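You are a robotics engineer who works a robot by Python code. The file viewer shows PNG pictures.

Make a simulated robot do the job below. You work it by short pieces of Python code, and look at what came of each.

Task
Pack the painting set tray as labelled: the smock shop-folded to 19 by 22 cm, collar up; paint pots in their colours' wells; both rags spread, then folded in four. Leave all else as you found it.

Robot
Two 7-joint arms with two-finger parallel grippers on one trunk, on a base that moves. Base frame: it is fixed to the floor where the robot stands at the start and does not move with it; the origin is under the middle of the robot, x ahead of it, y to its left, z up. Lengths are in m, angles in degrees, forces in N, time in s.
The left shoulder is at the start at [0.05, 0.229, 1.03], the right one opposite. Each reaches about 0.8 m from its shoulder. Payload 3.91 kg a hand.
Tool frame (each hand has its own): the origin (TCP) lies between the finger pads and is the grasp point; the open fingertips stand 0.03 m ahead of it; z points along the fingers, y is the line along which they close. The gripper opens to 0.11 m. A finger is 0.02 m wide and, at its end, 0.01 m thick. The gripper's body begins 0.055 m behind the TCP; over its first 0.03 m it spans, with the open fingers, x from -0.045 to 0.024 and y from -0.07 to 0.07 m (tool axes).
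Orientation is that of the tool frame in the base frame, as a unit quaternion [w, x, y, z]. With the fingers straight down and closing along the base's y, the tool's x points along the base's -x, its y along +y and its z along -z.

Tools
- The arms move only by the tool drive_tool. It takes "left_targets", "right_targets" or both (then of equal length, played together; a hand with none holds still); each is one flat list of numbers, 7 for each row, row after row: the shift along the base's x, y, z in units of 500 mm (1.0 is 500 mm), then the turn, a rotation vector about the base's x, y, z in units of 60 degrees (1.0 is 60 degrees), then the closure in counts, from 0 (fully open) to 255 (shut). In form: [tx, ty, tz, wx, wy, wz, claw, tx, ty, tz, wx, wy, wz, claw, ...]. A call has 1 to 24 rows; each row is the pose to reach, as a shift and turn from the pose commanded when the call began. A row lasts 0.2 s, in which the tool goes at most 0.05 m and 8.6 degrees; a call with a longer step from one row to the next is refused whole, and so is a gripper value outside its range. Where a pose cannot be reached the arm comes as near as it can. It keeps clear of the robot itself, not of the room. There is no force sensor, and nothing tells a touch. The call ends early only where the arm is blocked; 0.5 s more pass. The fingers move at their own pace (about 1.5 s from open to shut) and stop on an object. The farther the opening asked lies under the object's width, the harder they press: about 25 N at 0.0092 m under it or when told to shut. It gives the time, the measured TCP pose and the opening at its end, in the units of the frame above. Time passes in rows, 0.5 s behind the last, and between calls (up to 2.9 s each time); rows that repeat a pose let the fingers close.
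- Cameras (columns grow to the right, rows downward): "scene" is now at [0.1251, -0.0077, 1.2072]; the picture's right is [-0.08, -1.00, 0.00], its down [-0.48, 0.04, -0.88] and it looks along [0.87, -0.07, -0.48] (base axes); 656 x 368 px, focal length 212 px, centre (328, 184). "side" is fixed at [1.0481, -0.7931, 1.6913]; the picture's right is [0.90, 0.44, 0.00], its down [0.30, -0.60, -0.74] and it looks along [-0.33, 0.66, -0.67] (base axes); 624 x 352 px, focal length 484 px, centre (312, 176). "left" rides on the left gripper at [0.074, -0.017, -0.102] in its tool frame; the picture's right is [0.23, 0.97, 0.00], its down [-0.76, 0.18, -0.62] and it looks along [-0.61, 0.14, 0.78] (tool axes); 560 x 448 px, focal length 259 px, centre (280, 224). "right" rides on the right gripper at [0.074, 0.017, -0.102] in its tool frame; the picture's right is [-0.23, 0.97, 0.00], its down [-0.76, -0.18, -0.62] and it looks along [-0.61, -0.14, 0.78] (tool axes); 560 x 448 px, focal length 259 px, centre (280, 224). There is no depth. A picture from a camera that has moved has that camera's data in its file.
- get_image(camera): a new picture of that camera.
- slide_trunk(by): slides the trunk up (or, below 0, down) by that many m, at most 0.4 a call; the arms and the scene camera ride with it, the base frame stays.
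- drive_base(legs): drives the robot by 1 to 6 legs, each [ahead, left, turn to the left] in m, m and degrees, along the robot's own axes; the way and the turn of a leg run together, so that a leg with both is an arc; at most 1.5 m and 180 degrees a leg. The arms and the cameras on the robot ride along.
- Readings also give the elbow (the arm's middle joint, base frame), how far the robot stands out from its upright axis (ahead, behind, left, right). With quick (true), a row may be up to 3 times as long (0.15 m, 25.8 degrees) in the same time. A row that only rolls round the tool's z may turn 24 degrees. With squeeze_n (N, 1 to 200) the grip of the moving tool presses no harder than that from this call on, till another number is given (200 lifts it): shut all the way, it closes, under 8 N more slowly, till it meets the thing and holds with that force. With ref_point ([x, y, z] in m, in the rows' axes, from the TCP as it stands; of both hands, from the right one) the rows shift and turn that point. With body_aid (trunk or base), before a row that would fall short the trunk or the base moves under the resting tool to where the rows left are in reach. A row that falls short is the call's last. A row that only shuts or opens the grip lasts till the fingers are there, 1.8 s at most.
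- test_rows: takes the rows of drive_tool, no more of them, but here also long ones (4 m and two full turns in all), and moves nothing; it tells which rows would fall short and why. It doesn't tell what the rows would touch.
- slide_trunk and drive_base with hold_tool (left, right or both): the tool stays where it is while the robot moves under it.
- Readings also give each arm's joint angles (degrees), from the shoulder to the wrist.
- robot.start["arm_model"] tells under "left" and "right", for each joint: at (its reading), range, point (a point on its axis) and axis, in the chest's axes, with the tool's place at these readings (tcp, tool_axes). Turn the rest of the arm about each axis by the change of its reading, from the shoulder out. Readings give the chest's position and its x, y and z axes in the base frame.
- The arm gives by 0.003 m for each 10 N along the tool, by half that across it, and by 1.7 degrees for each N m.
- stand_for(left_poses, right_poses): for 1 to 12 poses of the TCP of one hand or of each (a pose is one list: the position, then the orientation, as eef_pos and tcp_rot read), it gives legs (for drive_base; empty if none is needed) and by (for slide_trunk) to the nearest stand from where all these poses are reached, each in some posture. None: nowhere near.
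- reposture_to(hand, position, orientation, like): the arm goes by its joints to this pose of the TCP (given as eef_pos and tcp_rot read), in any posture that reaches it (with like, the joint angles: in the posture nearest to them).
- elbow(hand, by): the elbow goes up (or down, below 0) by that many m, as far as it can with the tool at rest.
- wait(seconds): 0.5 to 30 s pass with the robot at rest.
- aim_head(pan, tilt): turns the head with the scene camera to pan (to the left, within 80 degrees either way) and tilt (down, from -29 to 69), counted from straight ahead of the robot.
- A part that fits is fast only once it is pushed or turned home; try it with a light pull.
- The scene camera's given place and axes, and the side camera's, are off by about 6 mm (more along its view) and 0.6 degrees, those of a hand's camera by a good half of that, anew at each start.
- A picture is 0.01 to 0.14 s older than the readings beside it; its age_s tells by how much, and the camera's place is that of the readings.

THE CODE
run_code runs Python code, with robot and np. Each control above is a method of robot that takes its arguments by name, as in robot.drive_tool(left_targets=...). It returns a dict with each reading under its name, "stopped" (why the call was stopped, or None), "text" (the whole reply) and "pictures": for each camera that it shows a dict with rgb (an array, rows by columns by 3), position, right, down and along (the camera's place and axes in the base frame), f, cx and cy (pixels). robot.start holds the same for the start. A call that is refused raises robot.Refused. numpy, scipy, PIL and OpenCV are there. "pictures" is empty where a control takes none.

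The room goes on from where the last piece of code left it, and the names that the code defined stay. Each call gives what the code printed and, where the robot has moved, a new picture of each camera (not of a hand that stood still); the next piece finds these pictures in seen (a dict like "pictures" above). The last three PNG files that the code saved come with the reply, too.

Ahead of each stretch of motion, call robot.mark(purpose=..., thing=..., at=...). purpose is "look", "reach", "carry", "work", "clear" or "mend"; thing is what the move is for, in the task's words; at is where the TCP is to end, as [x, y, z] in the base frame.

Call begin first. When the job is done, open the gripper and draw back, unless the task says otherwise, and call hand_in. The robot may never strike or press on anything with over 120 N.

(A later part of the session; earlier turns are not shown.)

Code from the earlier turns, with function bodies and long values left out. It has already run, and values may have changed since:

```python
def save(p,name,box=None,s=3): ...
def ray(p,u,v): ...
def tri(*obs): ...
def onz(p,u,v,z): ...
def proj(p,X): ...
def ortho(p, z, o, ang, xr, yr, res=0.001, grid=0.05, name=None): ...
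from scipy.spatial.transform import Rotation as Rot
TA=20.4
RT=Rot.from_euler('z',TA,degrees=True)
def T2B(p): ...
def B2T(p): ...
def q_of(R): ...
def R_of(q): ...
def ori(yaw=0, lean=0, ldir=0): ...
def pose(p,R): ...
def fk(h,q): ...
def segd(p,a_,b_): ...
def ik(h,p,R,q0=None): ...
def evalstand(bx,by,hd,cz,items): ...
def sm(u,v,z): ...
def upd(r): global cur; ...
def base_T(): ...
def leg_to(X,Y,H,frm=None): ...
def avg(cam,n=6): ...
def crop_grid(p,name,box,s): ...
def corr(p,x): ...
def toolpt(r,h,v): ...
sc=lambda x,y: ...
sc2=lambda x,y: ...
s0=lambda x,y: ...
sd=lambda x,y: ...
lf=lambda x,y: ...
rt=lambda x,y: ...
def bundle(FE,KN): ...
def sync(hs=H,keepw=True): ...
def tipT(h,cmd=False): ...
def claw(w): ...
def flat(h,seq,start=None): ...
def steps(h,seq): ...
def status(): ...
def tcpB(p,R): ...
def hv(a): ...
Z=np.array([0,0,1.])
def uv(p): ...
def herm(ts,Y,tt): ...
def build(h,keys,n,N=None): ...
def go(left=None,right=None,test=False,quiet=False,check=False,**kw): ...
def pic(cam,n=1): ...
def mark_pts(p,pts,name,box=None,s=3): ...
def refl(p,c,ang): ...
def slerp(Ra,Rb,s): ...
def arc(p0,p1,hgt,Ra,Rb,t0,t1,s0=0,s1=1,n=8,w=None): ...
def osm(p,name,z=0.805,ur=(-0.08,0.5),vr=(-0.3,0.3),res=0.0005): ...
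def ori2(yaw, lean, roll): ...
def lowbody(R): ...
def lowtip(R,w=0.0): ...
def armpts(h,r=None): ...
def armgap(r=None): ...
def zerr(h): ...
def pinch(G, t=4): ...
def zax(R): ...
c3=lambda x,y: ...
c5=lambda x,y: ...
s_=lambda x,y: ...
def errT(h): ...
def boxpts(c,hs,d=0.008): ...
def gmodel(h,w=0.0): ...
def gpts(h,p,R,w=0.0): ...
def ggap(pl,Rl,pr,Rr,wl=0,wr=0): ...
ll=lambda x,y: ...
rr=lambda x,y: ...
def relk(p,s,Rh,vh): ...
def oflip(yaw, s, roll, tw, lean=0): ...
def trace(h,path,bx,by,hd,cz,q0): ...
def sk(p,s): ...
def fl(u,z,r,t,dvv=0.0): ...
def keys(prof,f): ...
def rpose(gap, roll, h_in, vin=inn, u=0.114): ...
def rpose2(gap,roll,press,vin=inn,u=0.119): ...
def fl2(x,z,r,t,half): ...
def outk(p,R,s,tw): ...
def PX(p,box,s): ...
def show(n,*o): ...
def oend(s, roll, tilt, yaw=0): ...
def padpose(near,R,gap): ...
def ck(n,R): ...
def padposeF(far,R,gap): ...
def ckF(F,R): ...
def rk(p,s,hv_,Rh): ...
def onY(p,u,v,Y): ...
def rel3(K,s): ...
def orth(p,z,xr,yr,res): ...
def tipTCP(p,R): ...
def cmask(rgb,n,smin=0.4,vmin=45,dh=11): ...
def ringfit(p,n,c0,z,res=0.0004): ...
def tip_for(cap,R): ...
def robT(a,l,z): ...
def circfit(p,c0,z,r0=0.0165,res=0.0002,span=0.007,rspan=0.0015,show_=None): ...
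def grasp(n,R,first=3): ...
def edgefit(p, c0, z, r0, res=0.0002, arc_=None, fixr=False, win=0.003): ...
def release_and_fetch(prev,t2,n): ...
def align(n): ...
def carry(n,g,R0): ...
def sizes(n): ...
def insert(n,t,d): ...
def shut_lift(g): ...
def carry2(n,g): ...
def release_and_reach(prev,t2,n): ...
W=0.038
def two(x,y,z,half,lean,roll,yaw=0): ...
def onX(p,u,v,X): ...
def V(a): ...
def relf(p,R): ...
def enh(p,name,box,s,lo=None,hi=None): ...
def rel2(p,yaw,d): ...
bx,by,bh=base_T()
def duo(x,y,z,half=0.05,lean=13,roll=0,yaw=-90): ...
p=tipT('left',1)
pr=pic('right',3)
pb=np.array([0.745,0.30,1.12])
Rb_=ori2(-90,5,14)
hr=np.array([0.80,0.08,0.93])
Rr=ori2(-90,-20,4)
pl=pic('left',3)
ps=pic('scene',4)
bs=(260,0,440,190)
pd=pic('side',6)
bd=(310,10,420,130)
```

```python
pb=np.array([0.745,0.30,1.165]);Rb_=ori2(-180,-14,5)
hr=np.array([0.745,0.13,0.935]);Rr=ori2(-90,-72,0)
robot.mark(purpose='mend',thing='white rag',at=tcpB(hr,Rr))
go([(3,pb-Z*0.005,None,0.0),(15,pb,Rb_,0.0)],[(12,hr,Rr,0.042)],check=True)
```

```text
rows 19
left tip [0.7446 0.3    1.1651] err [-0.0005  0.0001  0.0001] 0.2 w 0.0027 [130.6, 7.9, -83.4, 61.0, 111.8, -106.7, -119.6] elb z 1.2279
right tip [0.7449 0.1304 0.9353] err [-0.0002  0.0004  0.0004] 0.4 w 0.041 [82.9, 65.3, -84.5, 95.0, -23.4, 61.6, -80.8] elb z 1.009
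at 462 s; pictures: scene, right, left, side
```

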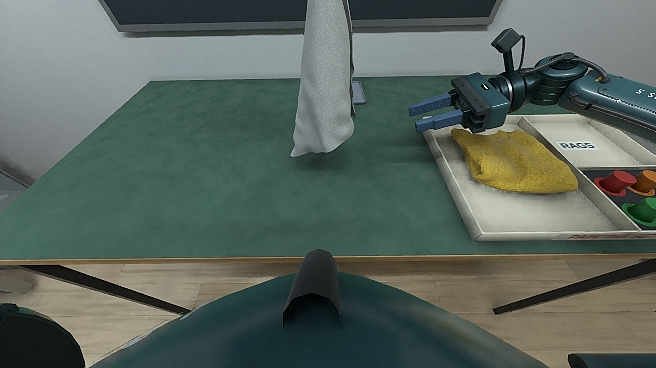

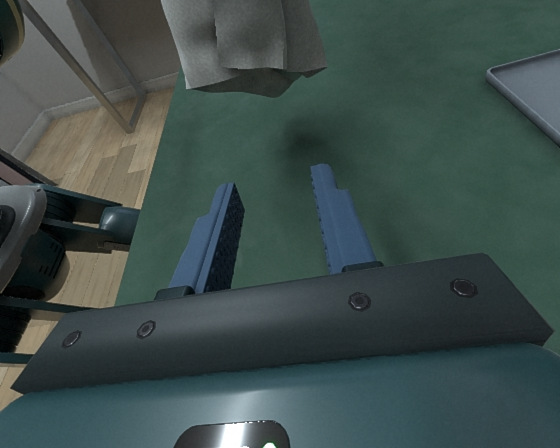

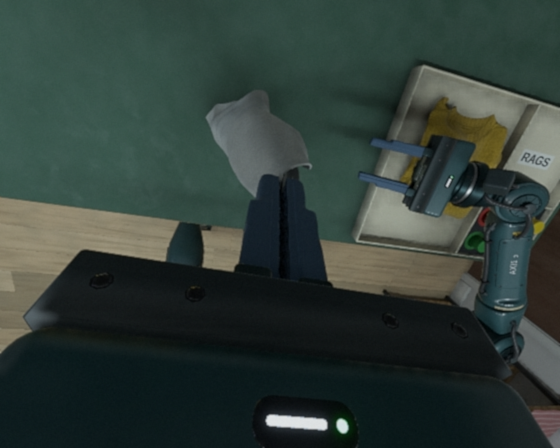

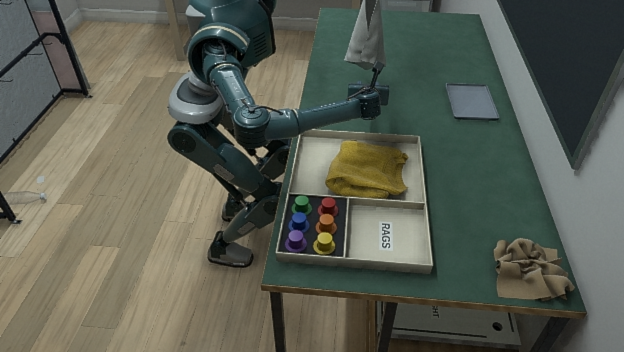

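```python
for i in range(6): pic('scene',1)
pr=pic('right',2);save(pr,'a.png',(100,0,460,300),3)
ps=pic('scene',2);bs=(260,0,440,190);enh(ps,'b.png',bs,5)
pd=pic('side',4);bd=(310,0,420,120);enh(pd,'c.png',bd,8)
```

```text
at 465 s; pictures: a.png, b.png, c.png
```

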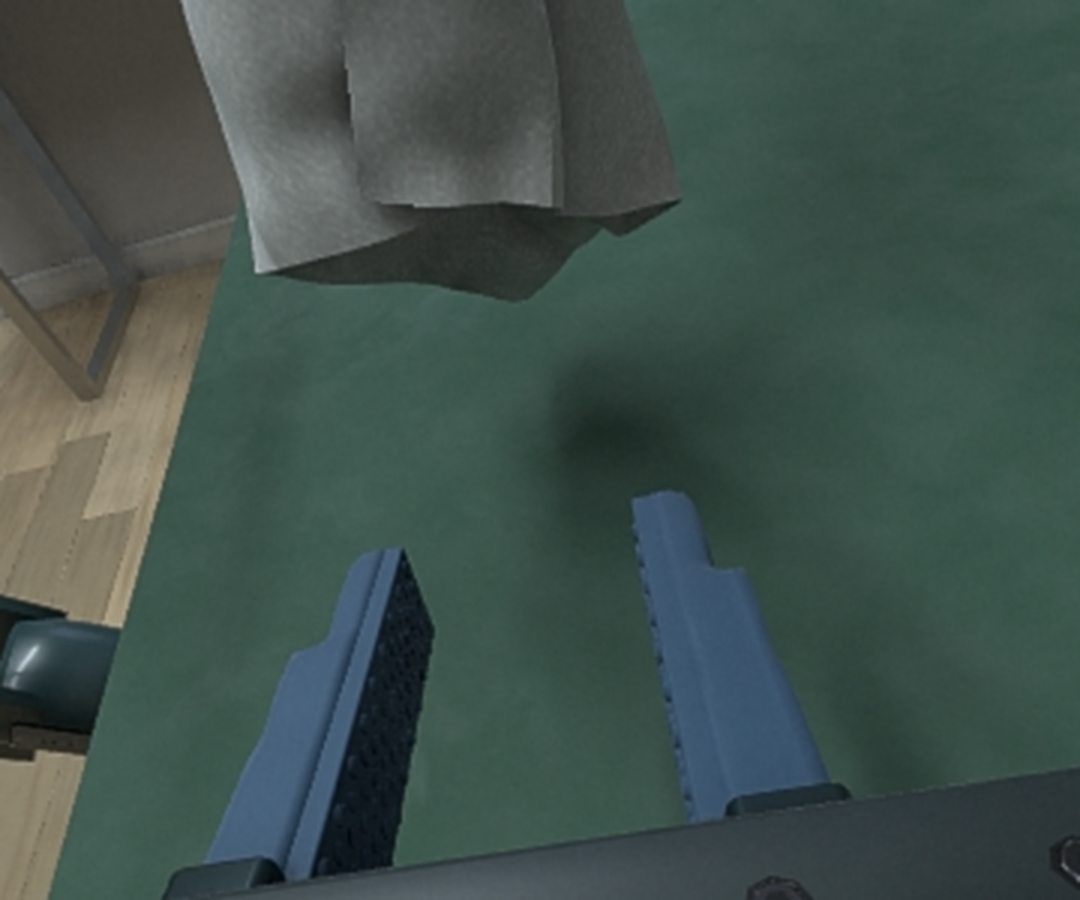

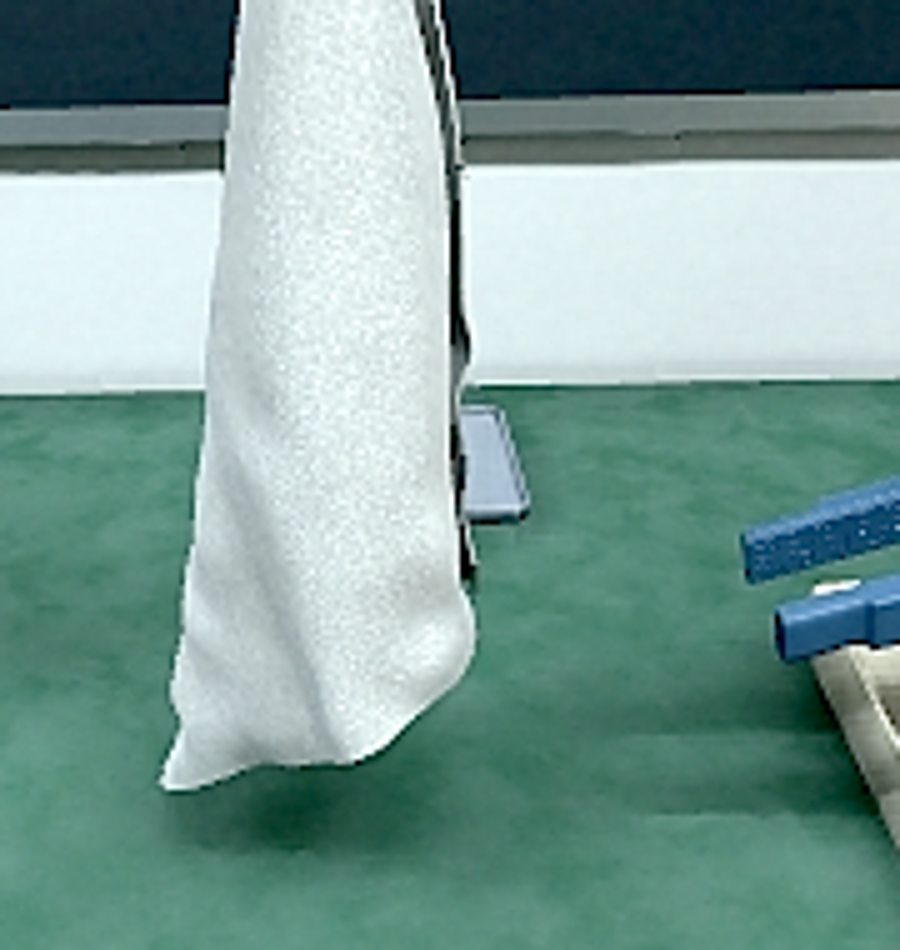

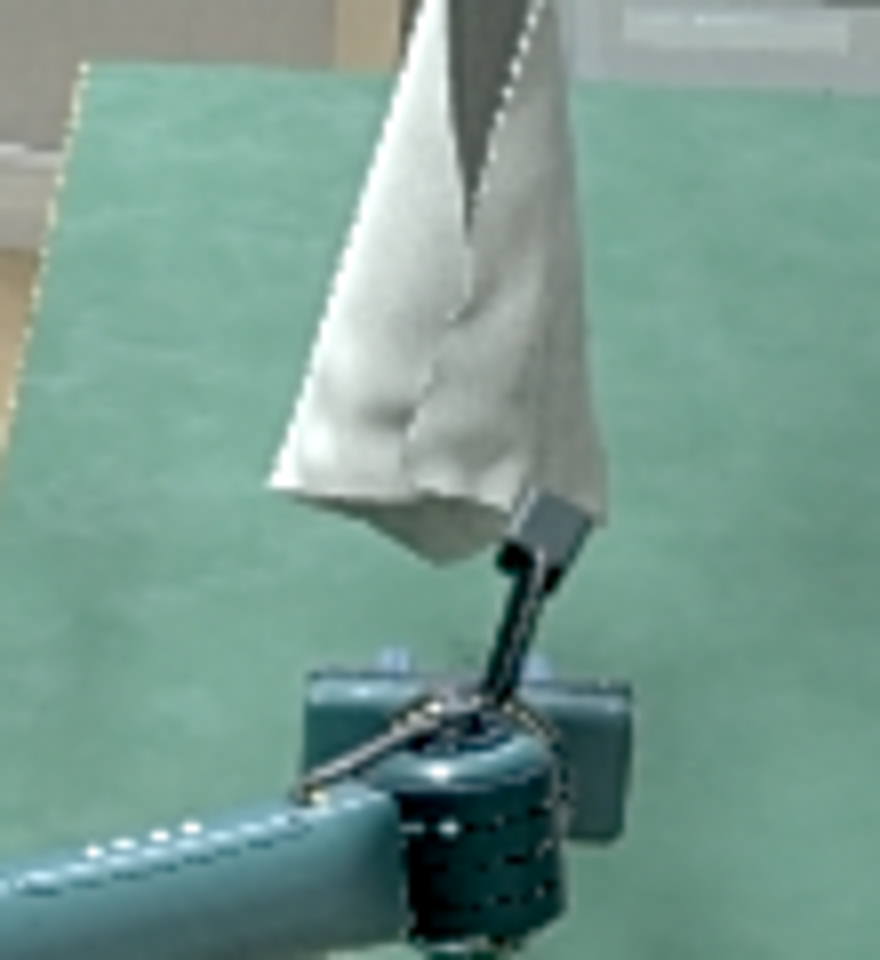

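```python
pr=pic('right',8);br=(160,0,340,110);enh(pr,'a.png',br,7,30,170)
pl=pic('left',6);bl=(190,70,340,210);enh(pl,'b.png',bl,7,30,190)
pd=pic('side',16);bd=(340,0,392,76);enh(pd,'c.png',bd,13,90,230)
```

```text
at 465 s; pictures: a.png, b.png, c.png
```

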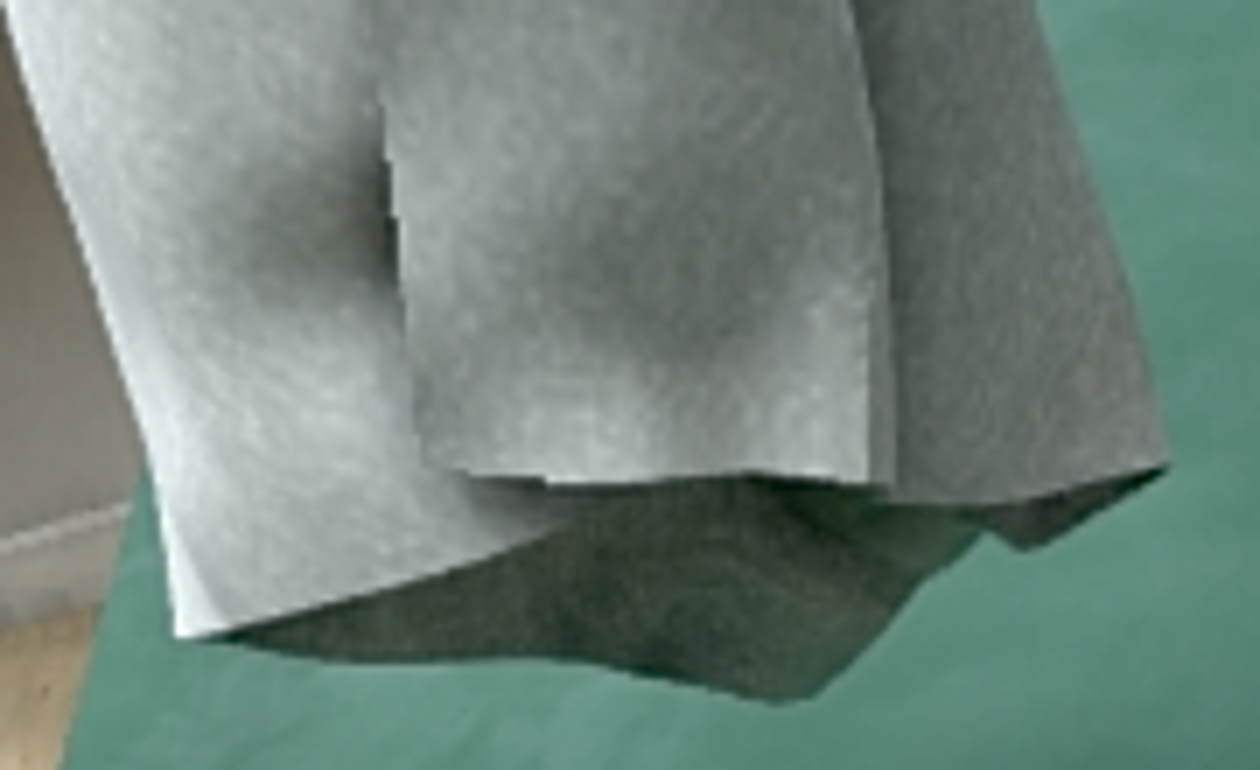

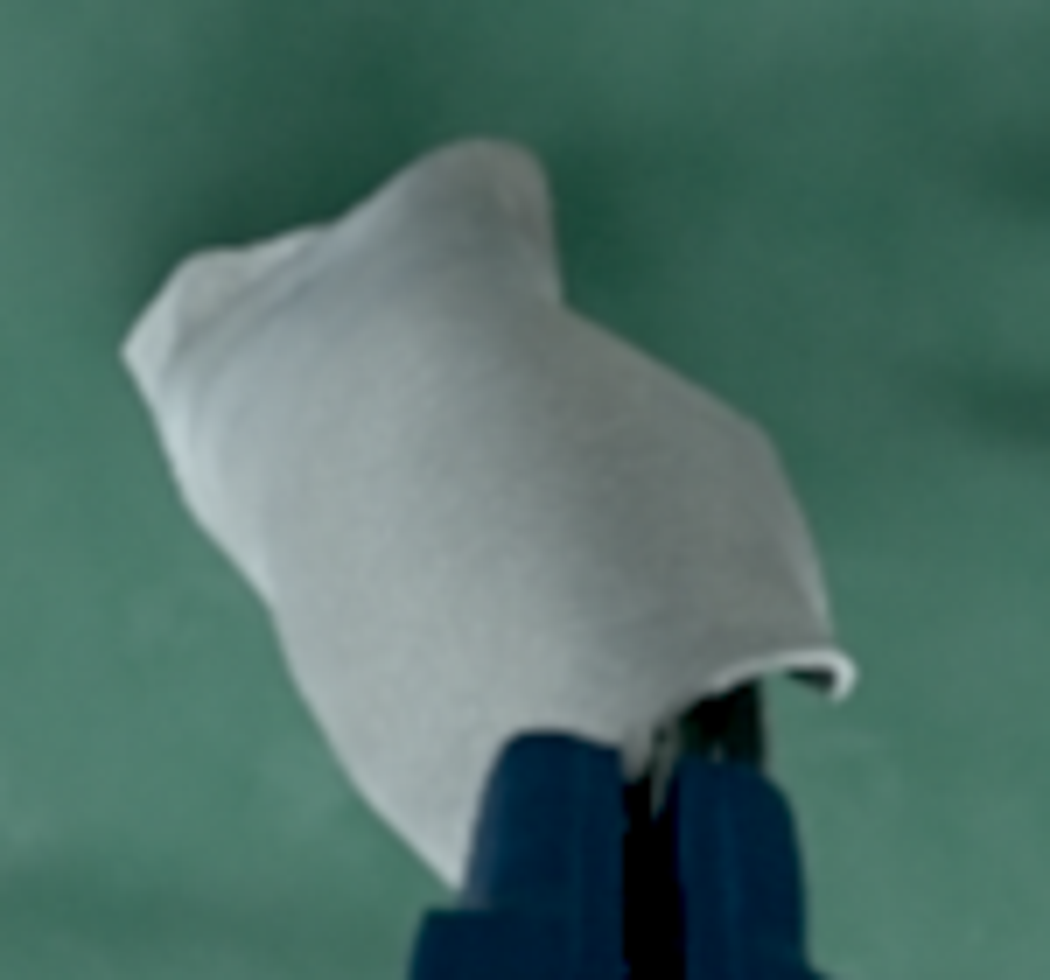

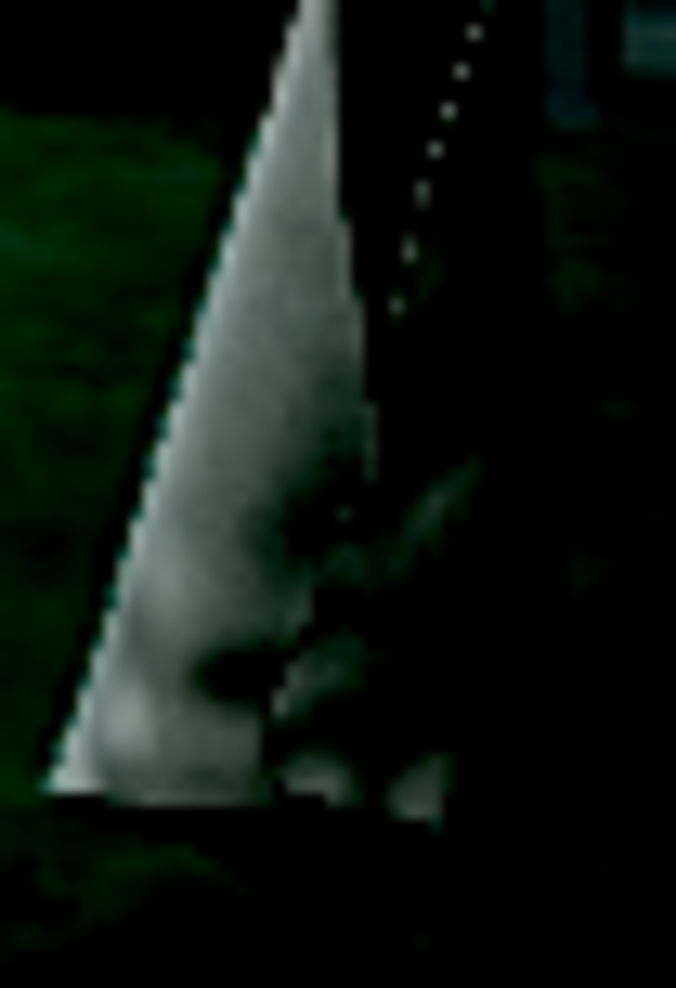

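```python
R3=PX(pr,br,7);D3=PX(pd,bd,13);L3=PX(pl,bl,7);S3=PX(ps,bs,5)
show('C',R3(425,465),D3(265,770))
show('flute',R3(868,480),D3(440,820))
show('near flute',R3(180,635),D3(50,790))
show('far flute',R3(1165,465),L3(490,140))
show('D',S3(165,785),L3(125,352))
def tiltX(a): return RT*Rot.from_euler('x',a,degrees=True)*RT.inv()
evalstand(bx,by,0,1.03,[('right',np.array([0.82,0.43,0.80]),ori2(-50,0,0)),('right',np.array([0.82,0.43,0.80]),ori2(-50,0,8)),('left',np.array([0.70,0.63,0.85]),tiltX(-25)*ori2(-145,0,0)),
 ('left',np.array([0.58,0.46,1.05]),ori2(-180,5,0)),('right',np.array([0.58,0.24,1.05]),ori2(-90,0,-5)),('left',np.array([0.87,0.46,0.81]),ori2(-180,10,0)),('right',np.array([0.87,0.24,0.81]),ori2(-90,0,-10))])
```

```text
C [0.7163 0.2381 0.9575] [0.0004, 0.0004]
flute [0.7603 0.2792 0.9245] [0.0, 0.0]
near flute [0.6645 0.2842 0.9249] [0.0006, 0.0006]
far flute [0.8026 0.3043 0.9041] [0.001, 0.001]
D [0.7436 0.3749 0.8393] [0.0005, 0.0005]
   right [0.82 0.43 0.8 ] err 0.010 2.6 [ 85 -21 -90  31 -94  84 -78] elbow [ 0.33 -0.1  -0.02] clear 0.33
   right [0.82 0.43 0.8 ] err 0.000 0.0 [ 86 -18 -93  38 -93  78 -74] elbow [ 0.34 -0.11 -0.02] clear 0.34
   left [0.7  0.63 0.85] err 0.000 0.0 [  66   75  -62  101  107  -85 -121] elbow [ 0.14  0.52 -0.03] clear 0.53
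   left [0.58 0.46 1.05] err 0.048 47.4 [ 163   25 -145  102  161  -88  170] elbow [0.15 0.35 0.27] clear 0.37
   right [0.58 0.24 1.05] err 0.000 0.0 [131  26 -94 109 -45  92  -7] elbow [ 0.27 -0.35  0.19] clear 0.29
   left [0.87 0.46 0.81] err 0.000 0.0 [  70  -21   41   44  -49 -112  169] elbow [ 0.33  0.13 -0.08] clear 0.35
   right [0.87 0.24 0.81] err 0.000 0.0 [ 88  -5 -97  26 -80  94 -60] elbow [ 0.36 -0.18 -0.01] clear 0.38
at 465 s; pictures: none, as the robot has not moved
```

```python
pe=np.array([0.70,0.615,0.85]);Re=ori2(-85,28,3)
KL=[(13,np.array([0.705,0.275,1.15]),ori2(-80,10,8),0.0),(15,np.array([0.70,0.315,1.12]),ori2(-80,14,6),0.0),(18,np.array([0.70,0.40,1.05]),ori2(-81,20,4),0.0),(21,np.array([0.70,0.485,0.97]),ori2(-82,24,3),0.0),(24,np.array([0.70,0.56,0.895]),ori2(-84,27,3),0.0),(27,pe,Re,0.0)]
hr=np.array([0.795,0.30,0.90]);Rr=ori2(-75,-6,4)
KR=[(14,np.array([0.79,0.12,0.93]),ori2(-86,-42,2),0.042),(27,hr,Rr,W)]
robot.mark(purpose='mend',thing='white rag',at=tcpB(pe,Re))
go(KL,KR,check=True)
pr=pic('right',3);save(pr,'a.png',None,2)
ps=pic('scene',4);ortho(ps,0.803,(0,0),TA,(0.55,0.92),(0.18,0.68),0.0005,0.05,'b.png');
```

```text
rows 33
left tip [0.6993 0.6157 0.8498] err [-0.0008  0.0006 -0.0002] 0.2 w 0.0025 [101.1, 80.2, -98.9, 105.0, 115.5, -75.3, -63.7] elb z 1.0359
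right tip [0.7946 0.3001 0.8998] err [-0.0004  0.0001 -0.0002] 0.1 w 0.0382 [110.2, 10.8, -103.7, 73.4, -66.8, 79.8, -46.0] elb z 1.1269
at 472 s; pictures: scene, right, left, side, a.png, b.png
```

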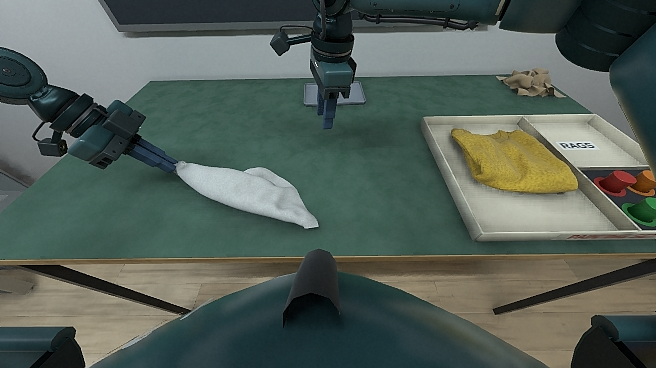

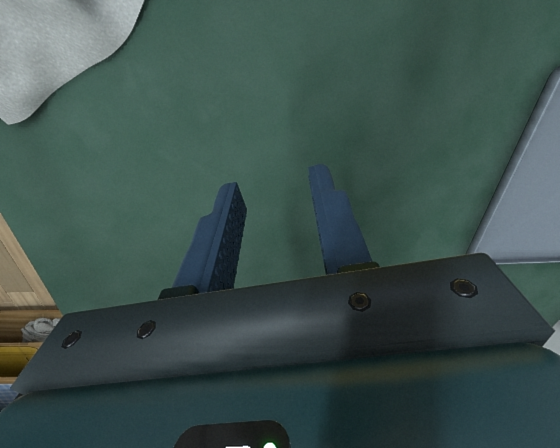

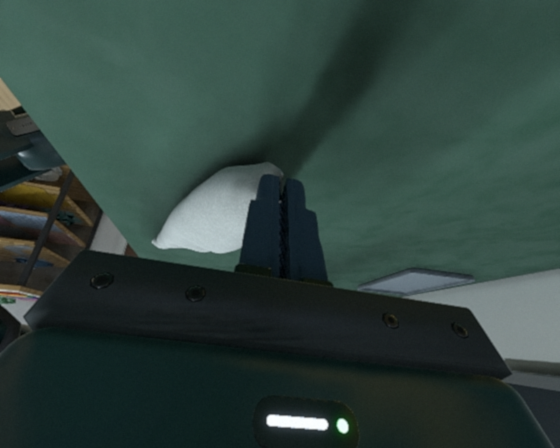

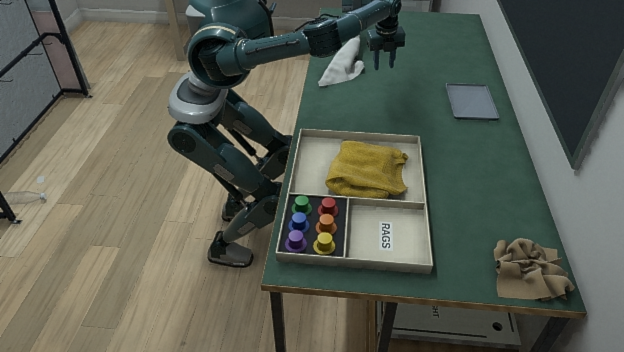

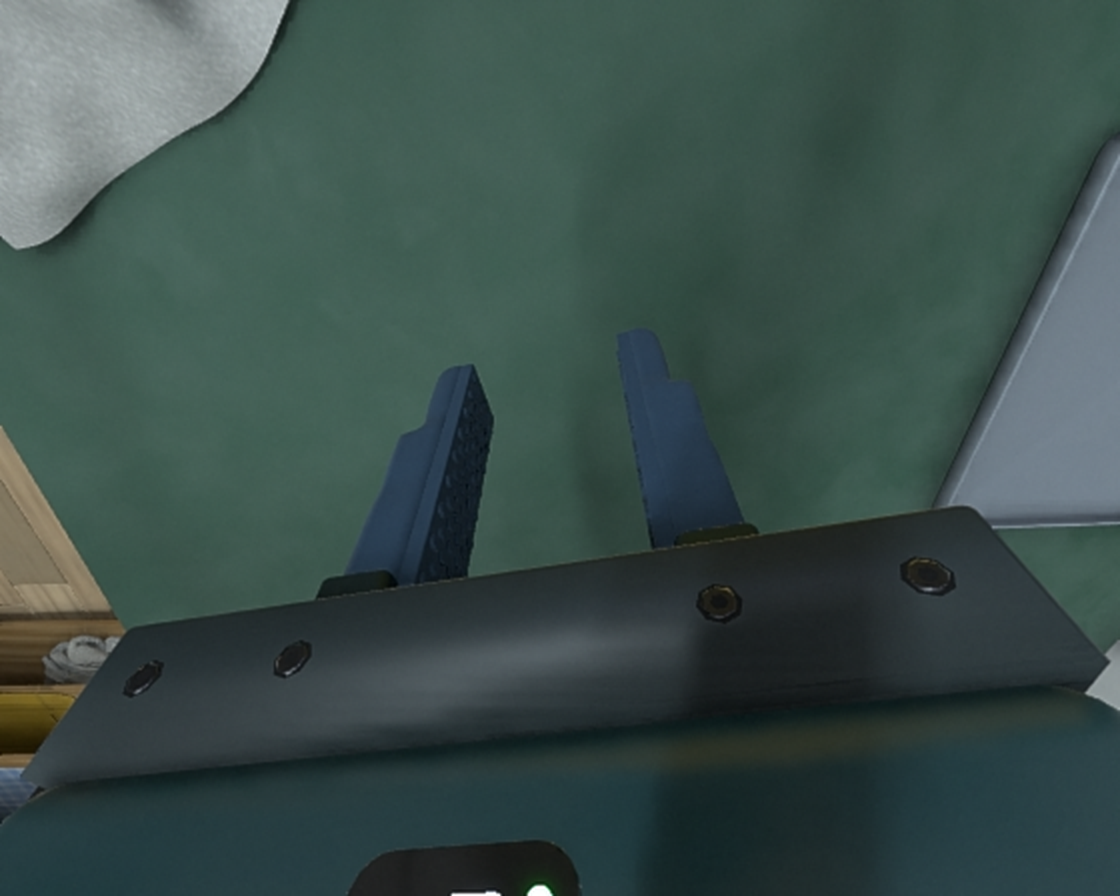

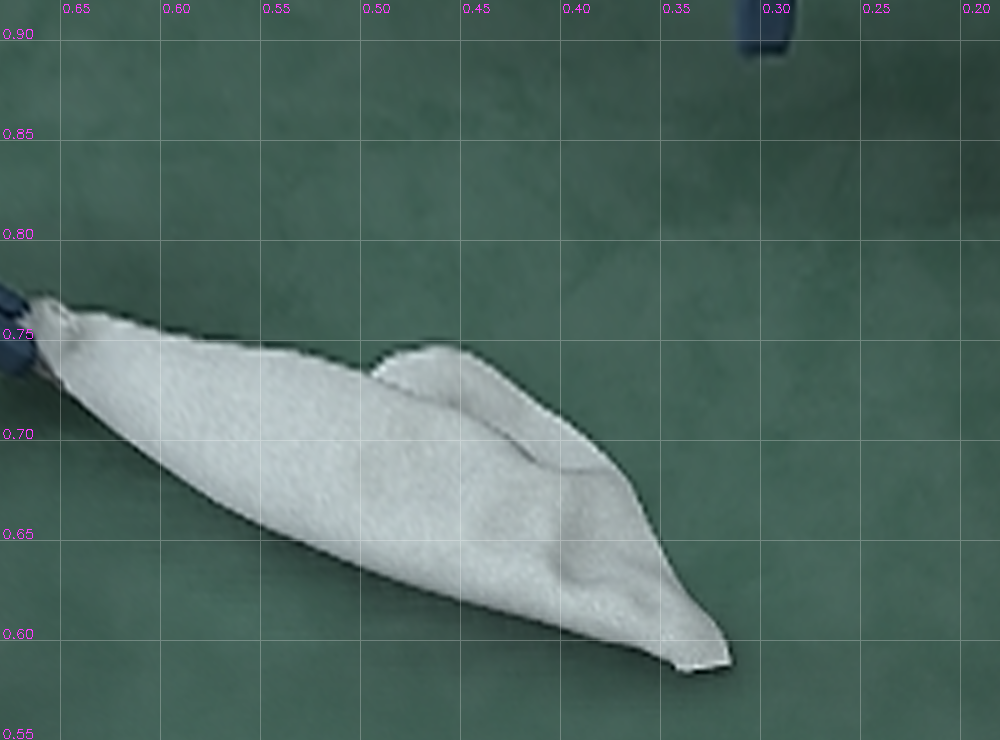

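```python
ps=pic('scene',12);bs=(165,150,330,240);enh(ps,'a.png',bs,7,90,215)
pd=pic('side',16);bd=(312,30,378,92);enh(pd,'b.png',bd,15)
pl=pic('left',4);enh(pl,'c.png',(140,150,300,265),7)
```

```text
at 472 s; pictures: a.png, b.png, c.png
```

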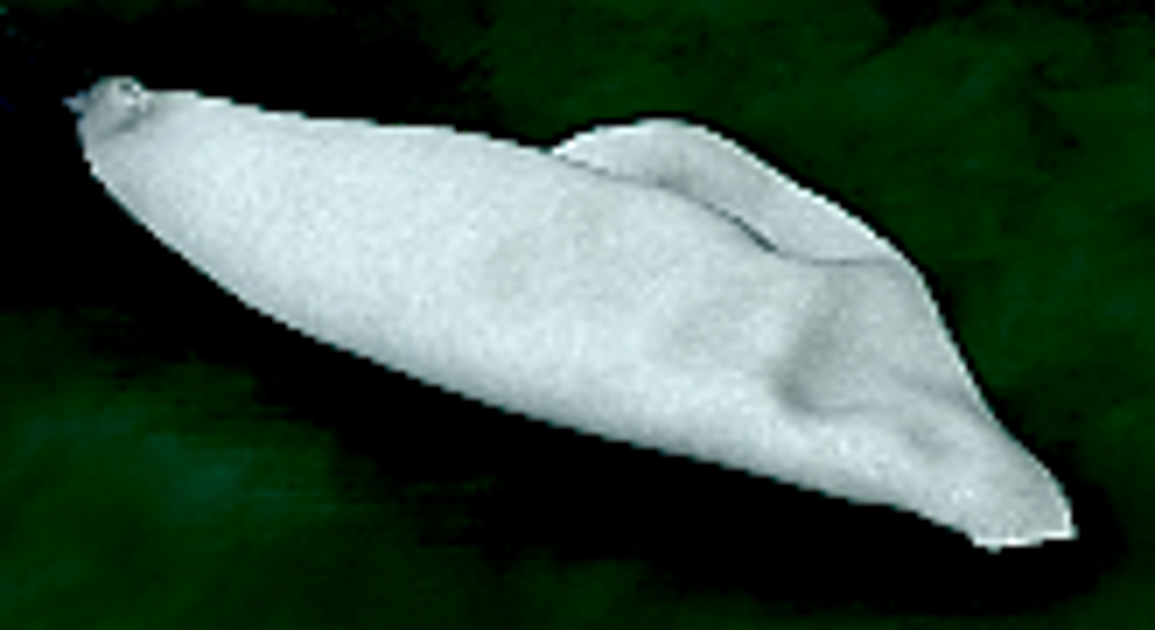

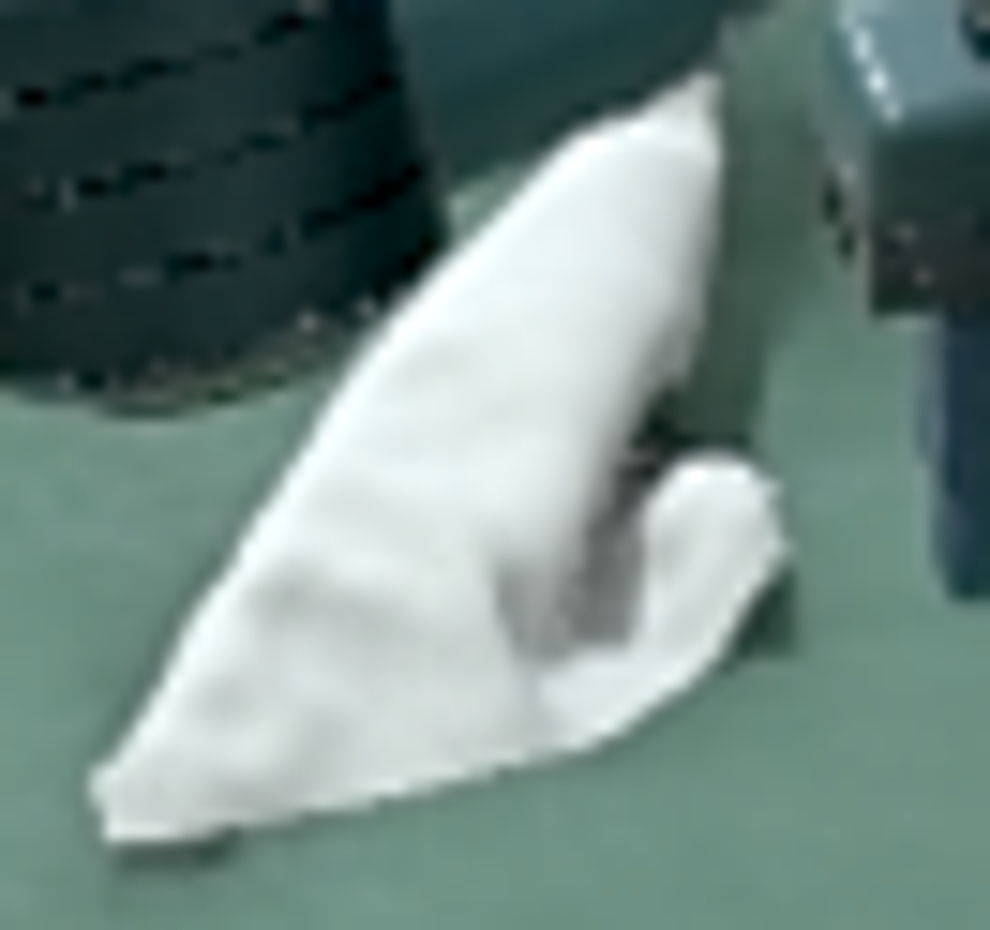

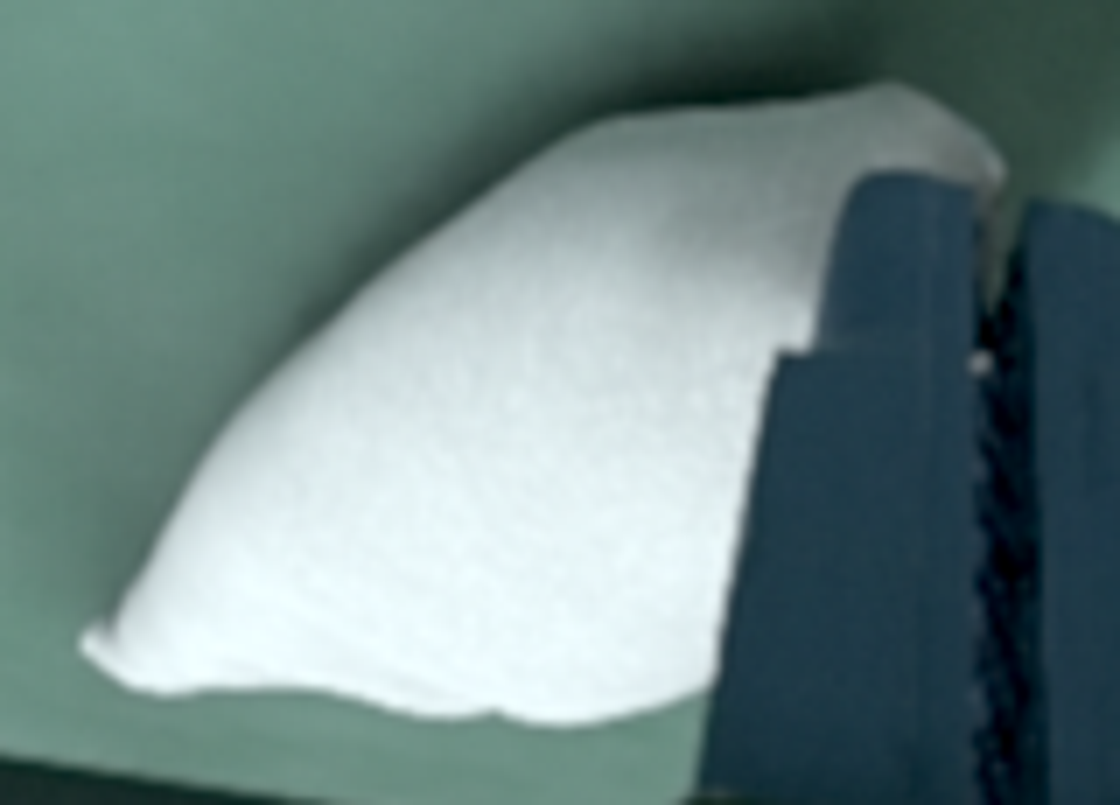

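```python
pb=np.array([0.72,0.33,1.165]);Rb_=tiltX(0)*RT*Rot.from_euler('y',-12,degrees=True)*RT.inv()*ori2(-140,0,0)
print((RT.inv()*Rb_).apply([0,0,1]))
hr=np.array([0.72,0.15,1.05]);Rr=ori2(-90,-78,0)
KL=[(4,np.array([0.70,0.56,0.96]),ori2(-92,20,5),0.0),(8,np.array([0.71,0.45,1.09]),ori2(-112,8,10),0.0),(12,pb,Rb_,0.0)]
KR=[(12,hr,Rr,0.03)]
robot.mark(purpose='mend',thing='white rag',at=tcpB(hr,Rr))
go(KL,KR,check=True)
```

```text
[ 0.2079  0.     -0.9781]
rows 14
left tip [0.7192 0.3305 1.1651] err [-0.0008  0.0005  0.0001] 0.2 w 0.0027 [137.0, 11.6, -92.2, 66.7, 120.4, -107.3, -80.6] elb z 1.2501
right tip [0.7199 0.1501 1.0505] err [-0.0002  0.0001  0.0005] 0.2 w 0.0295 [88.7, 66.8, -75.5, 100.9, -20.0, 60.6, -67.4] elb z 1.027
at 476 s; pictures: scene, right, left, side
```

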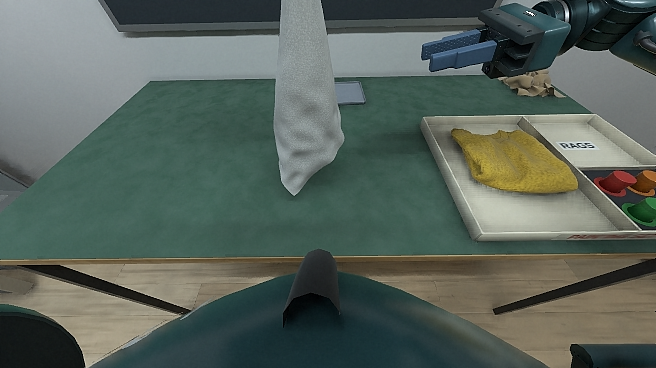

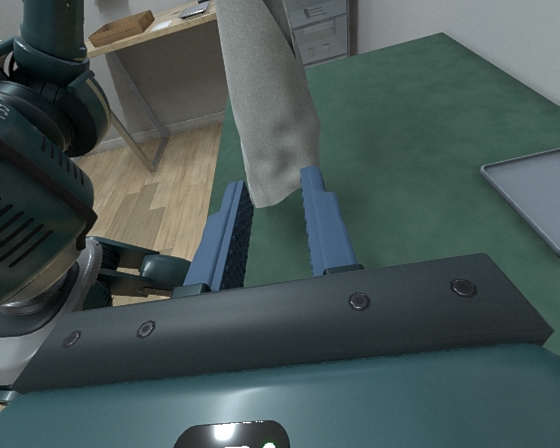

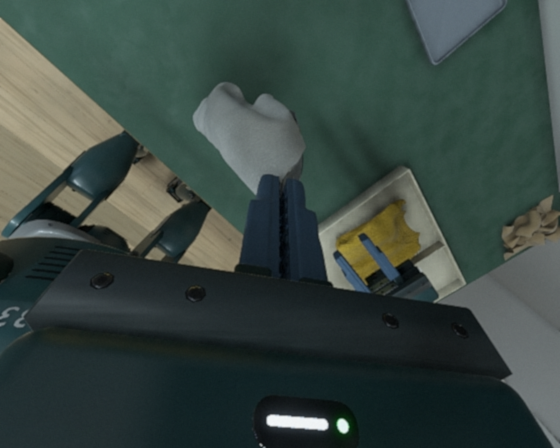

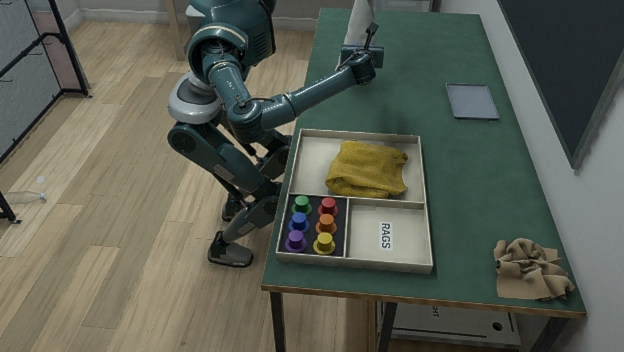

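```python
for i in range(8): pic('scene',1)
pr=pic('right',3);save(pr,'a.png',(100,0,460,300),3)
ps=pic('scene',2);bs=(240,0,420,190);enh(ps,'b.png',bs,5)
pd=pic('side',4);bd=(300,0,410,110);enh(pd,'c.png',bd,8)
```

```text
at 481 s; pictures: a.png, b.png, c.png
```

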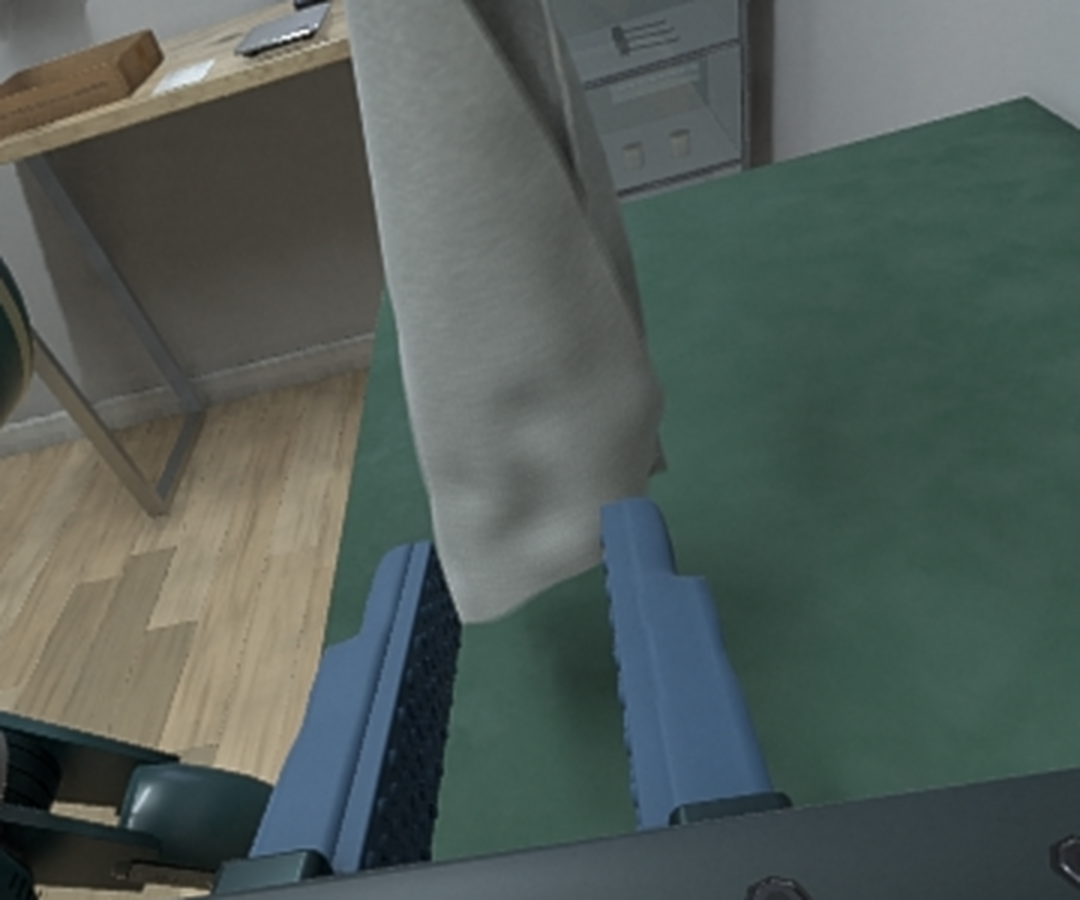

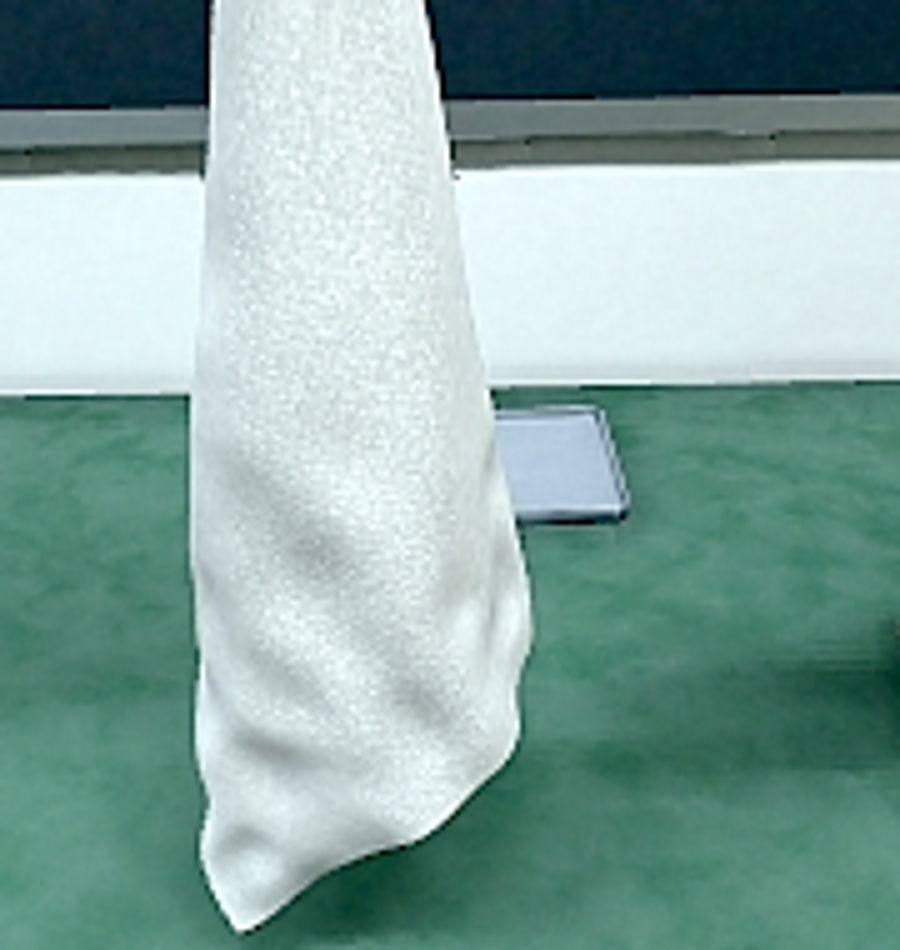

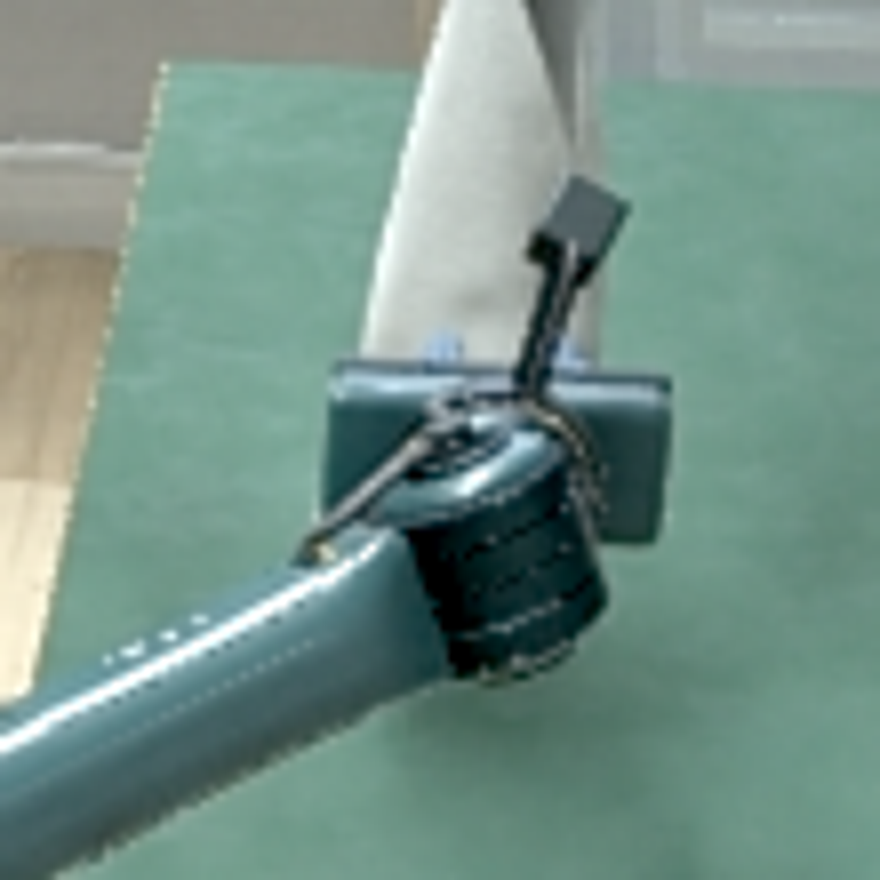

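```python
def tiltY(a): return RT*Rot.from_euler('y',-a,degrees=True)*RT.inv()
Rb_=tiltY(10)*ori2(-222,0,0)
robot.mark(purpose='mend',thing='white rag',at=tcpB(pb,Rb_))
go([(12,pb,Rb_,0.0)],check=True)
```

```text
rows 14
left tip [0.719  0.3305 1.1652] err [-0.0011  0.0007  0.0002] 0.3 w 0.0027 [133.6, 10.8, -87.2, 64.5, 117.5, -111.1, -162.0] elb z 1.2391
right tip [0.7198 0.1502 1.0505] err [-0.0002  0.0002  0.0005] 0.2 w 0.0295 [88.7, 66.8, -75.5, 100.9, -20.0, 60.6, -67.5] elb z 1.027
at 484 s; pictures: scene, left, side
```

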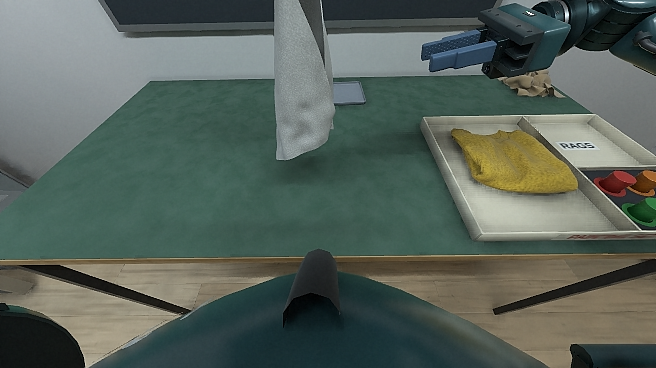

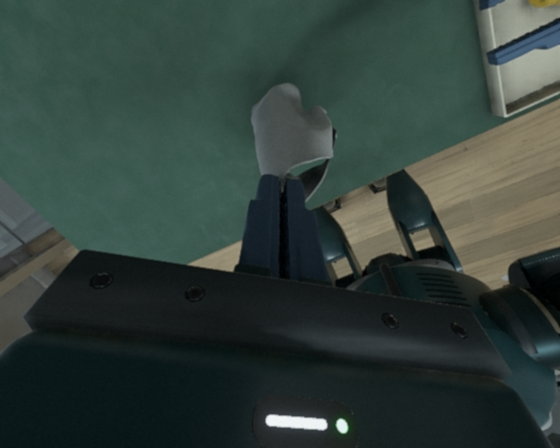

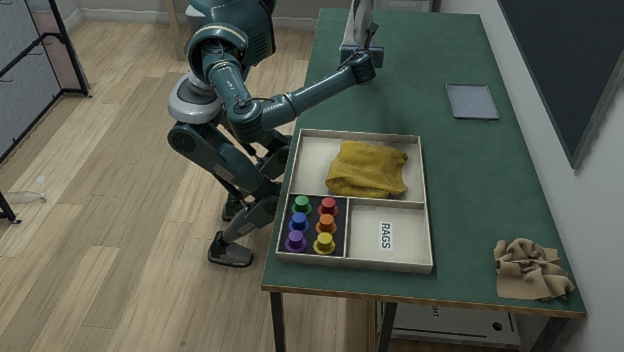

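```python
for i in range(8): pic('scene',1)
pr=pic('right',3);br=(150,0,400,250);enh(pr,'a.png',br,4)
ps=pic('scene',2);bs=(240,0,420,190);enh(ps,'b.png',bs,5)
pl=pic('left',3);bl=(180,40,380,240);enh(pl,'c.png',bl,5)
```

```text
at 485 s; pictures: a.png, b.png, c.png
```

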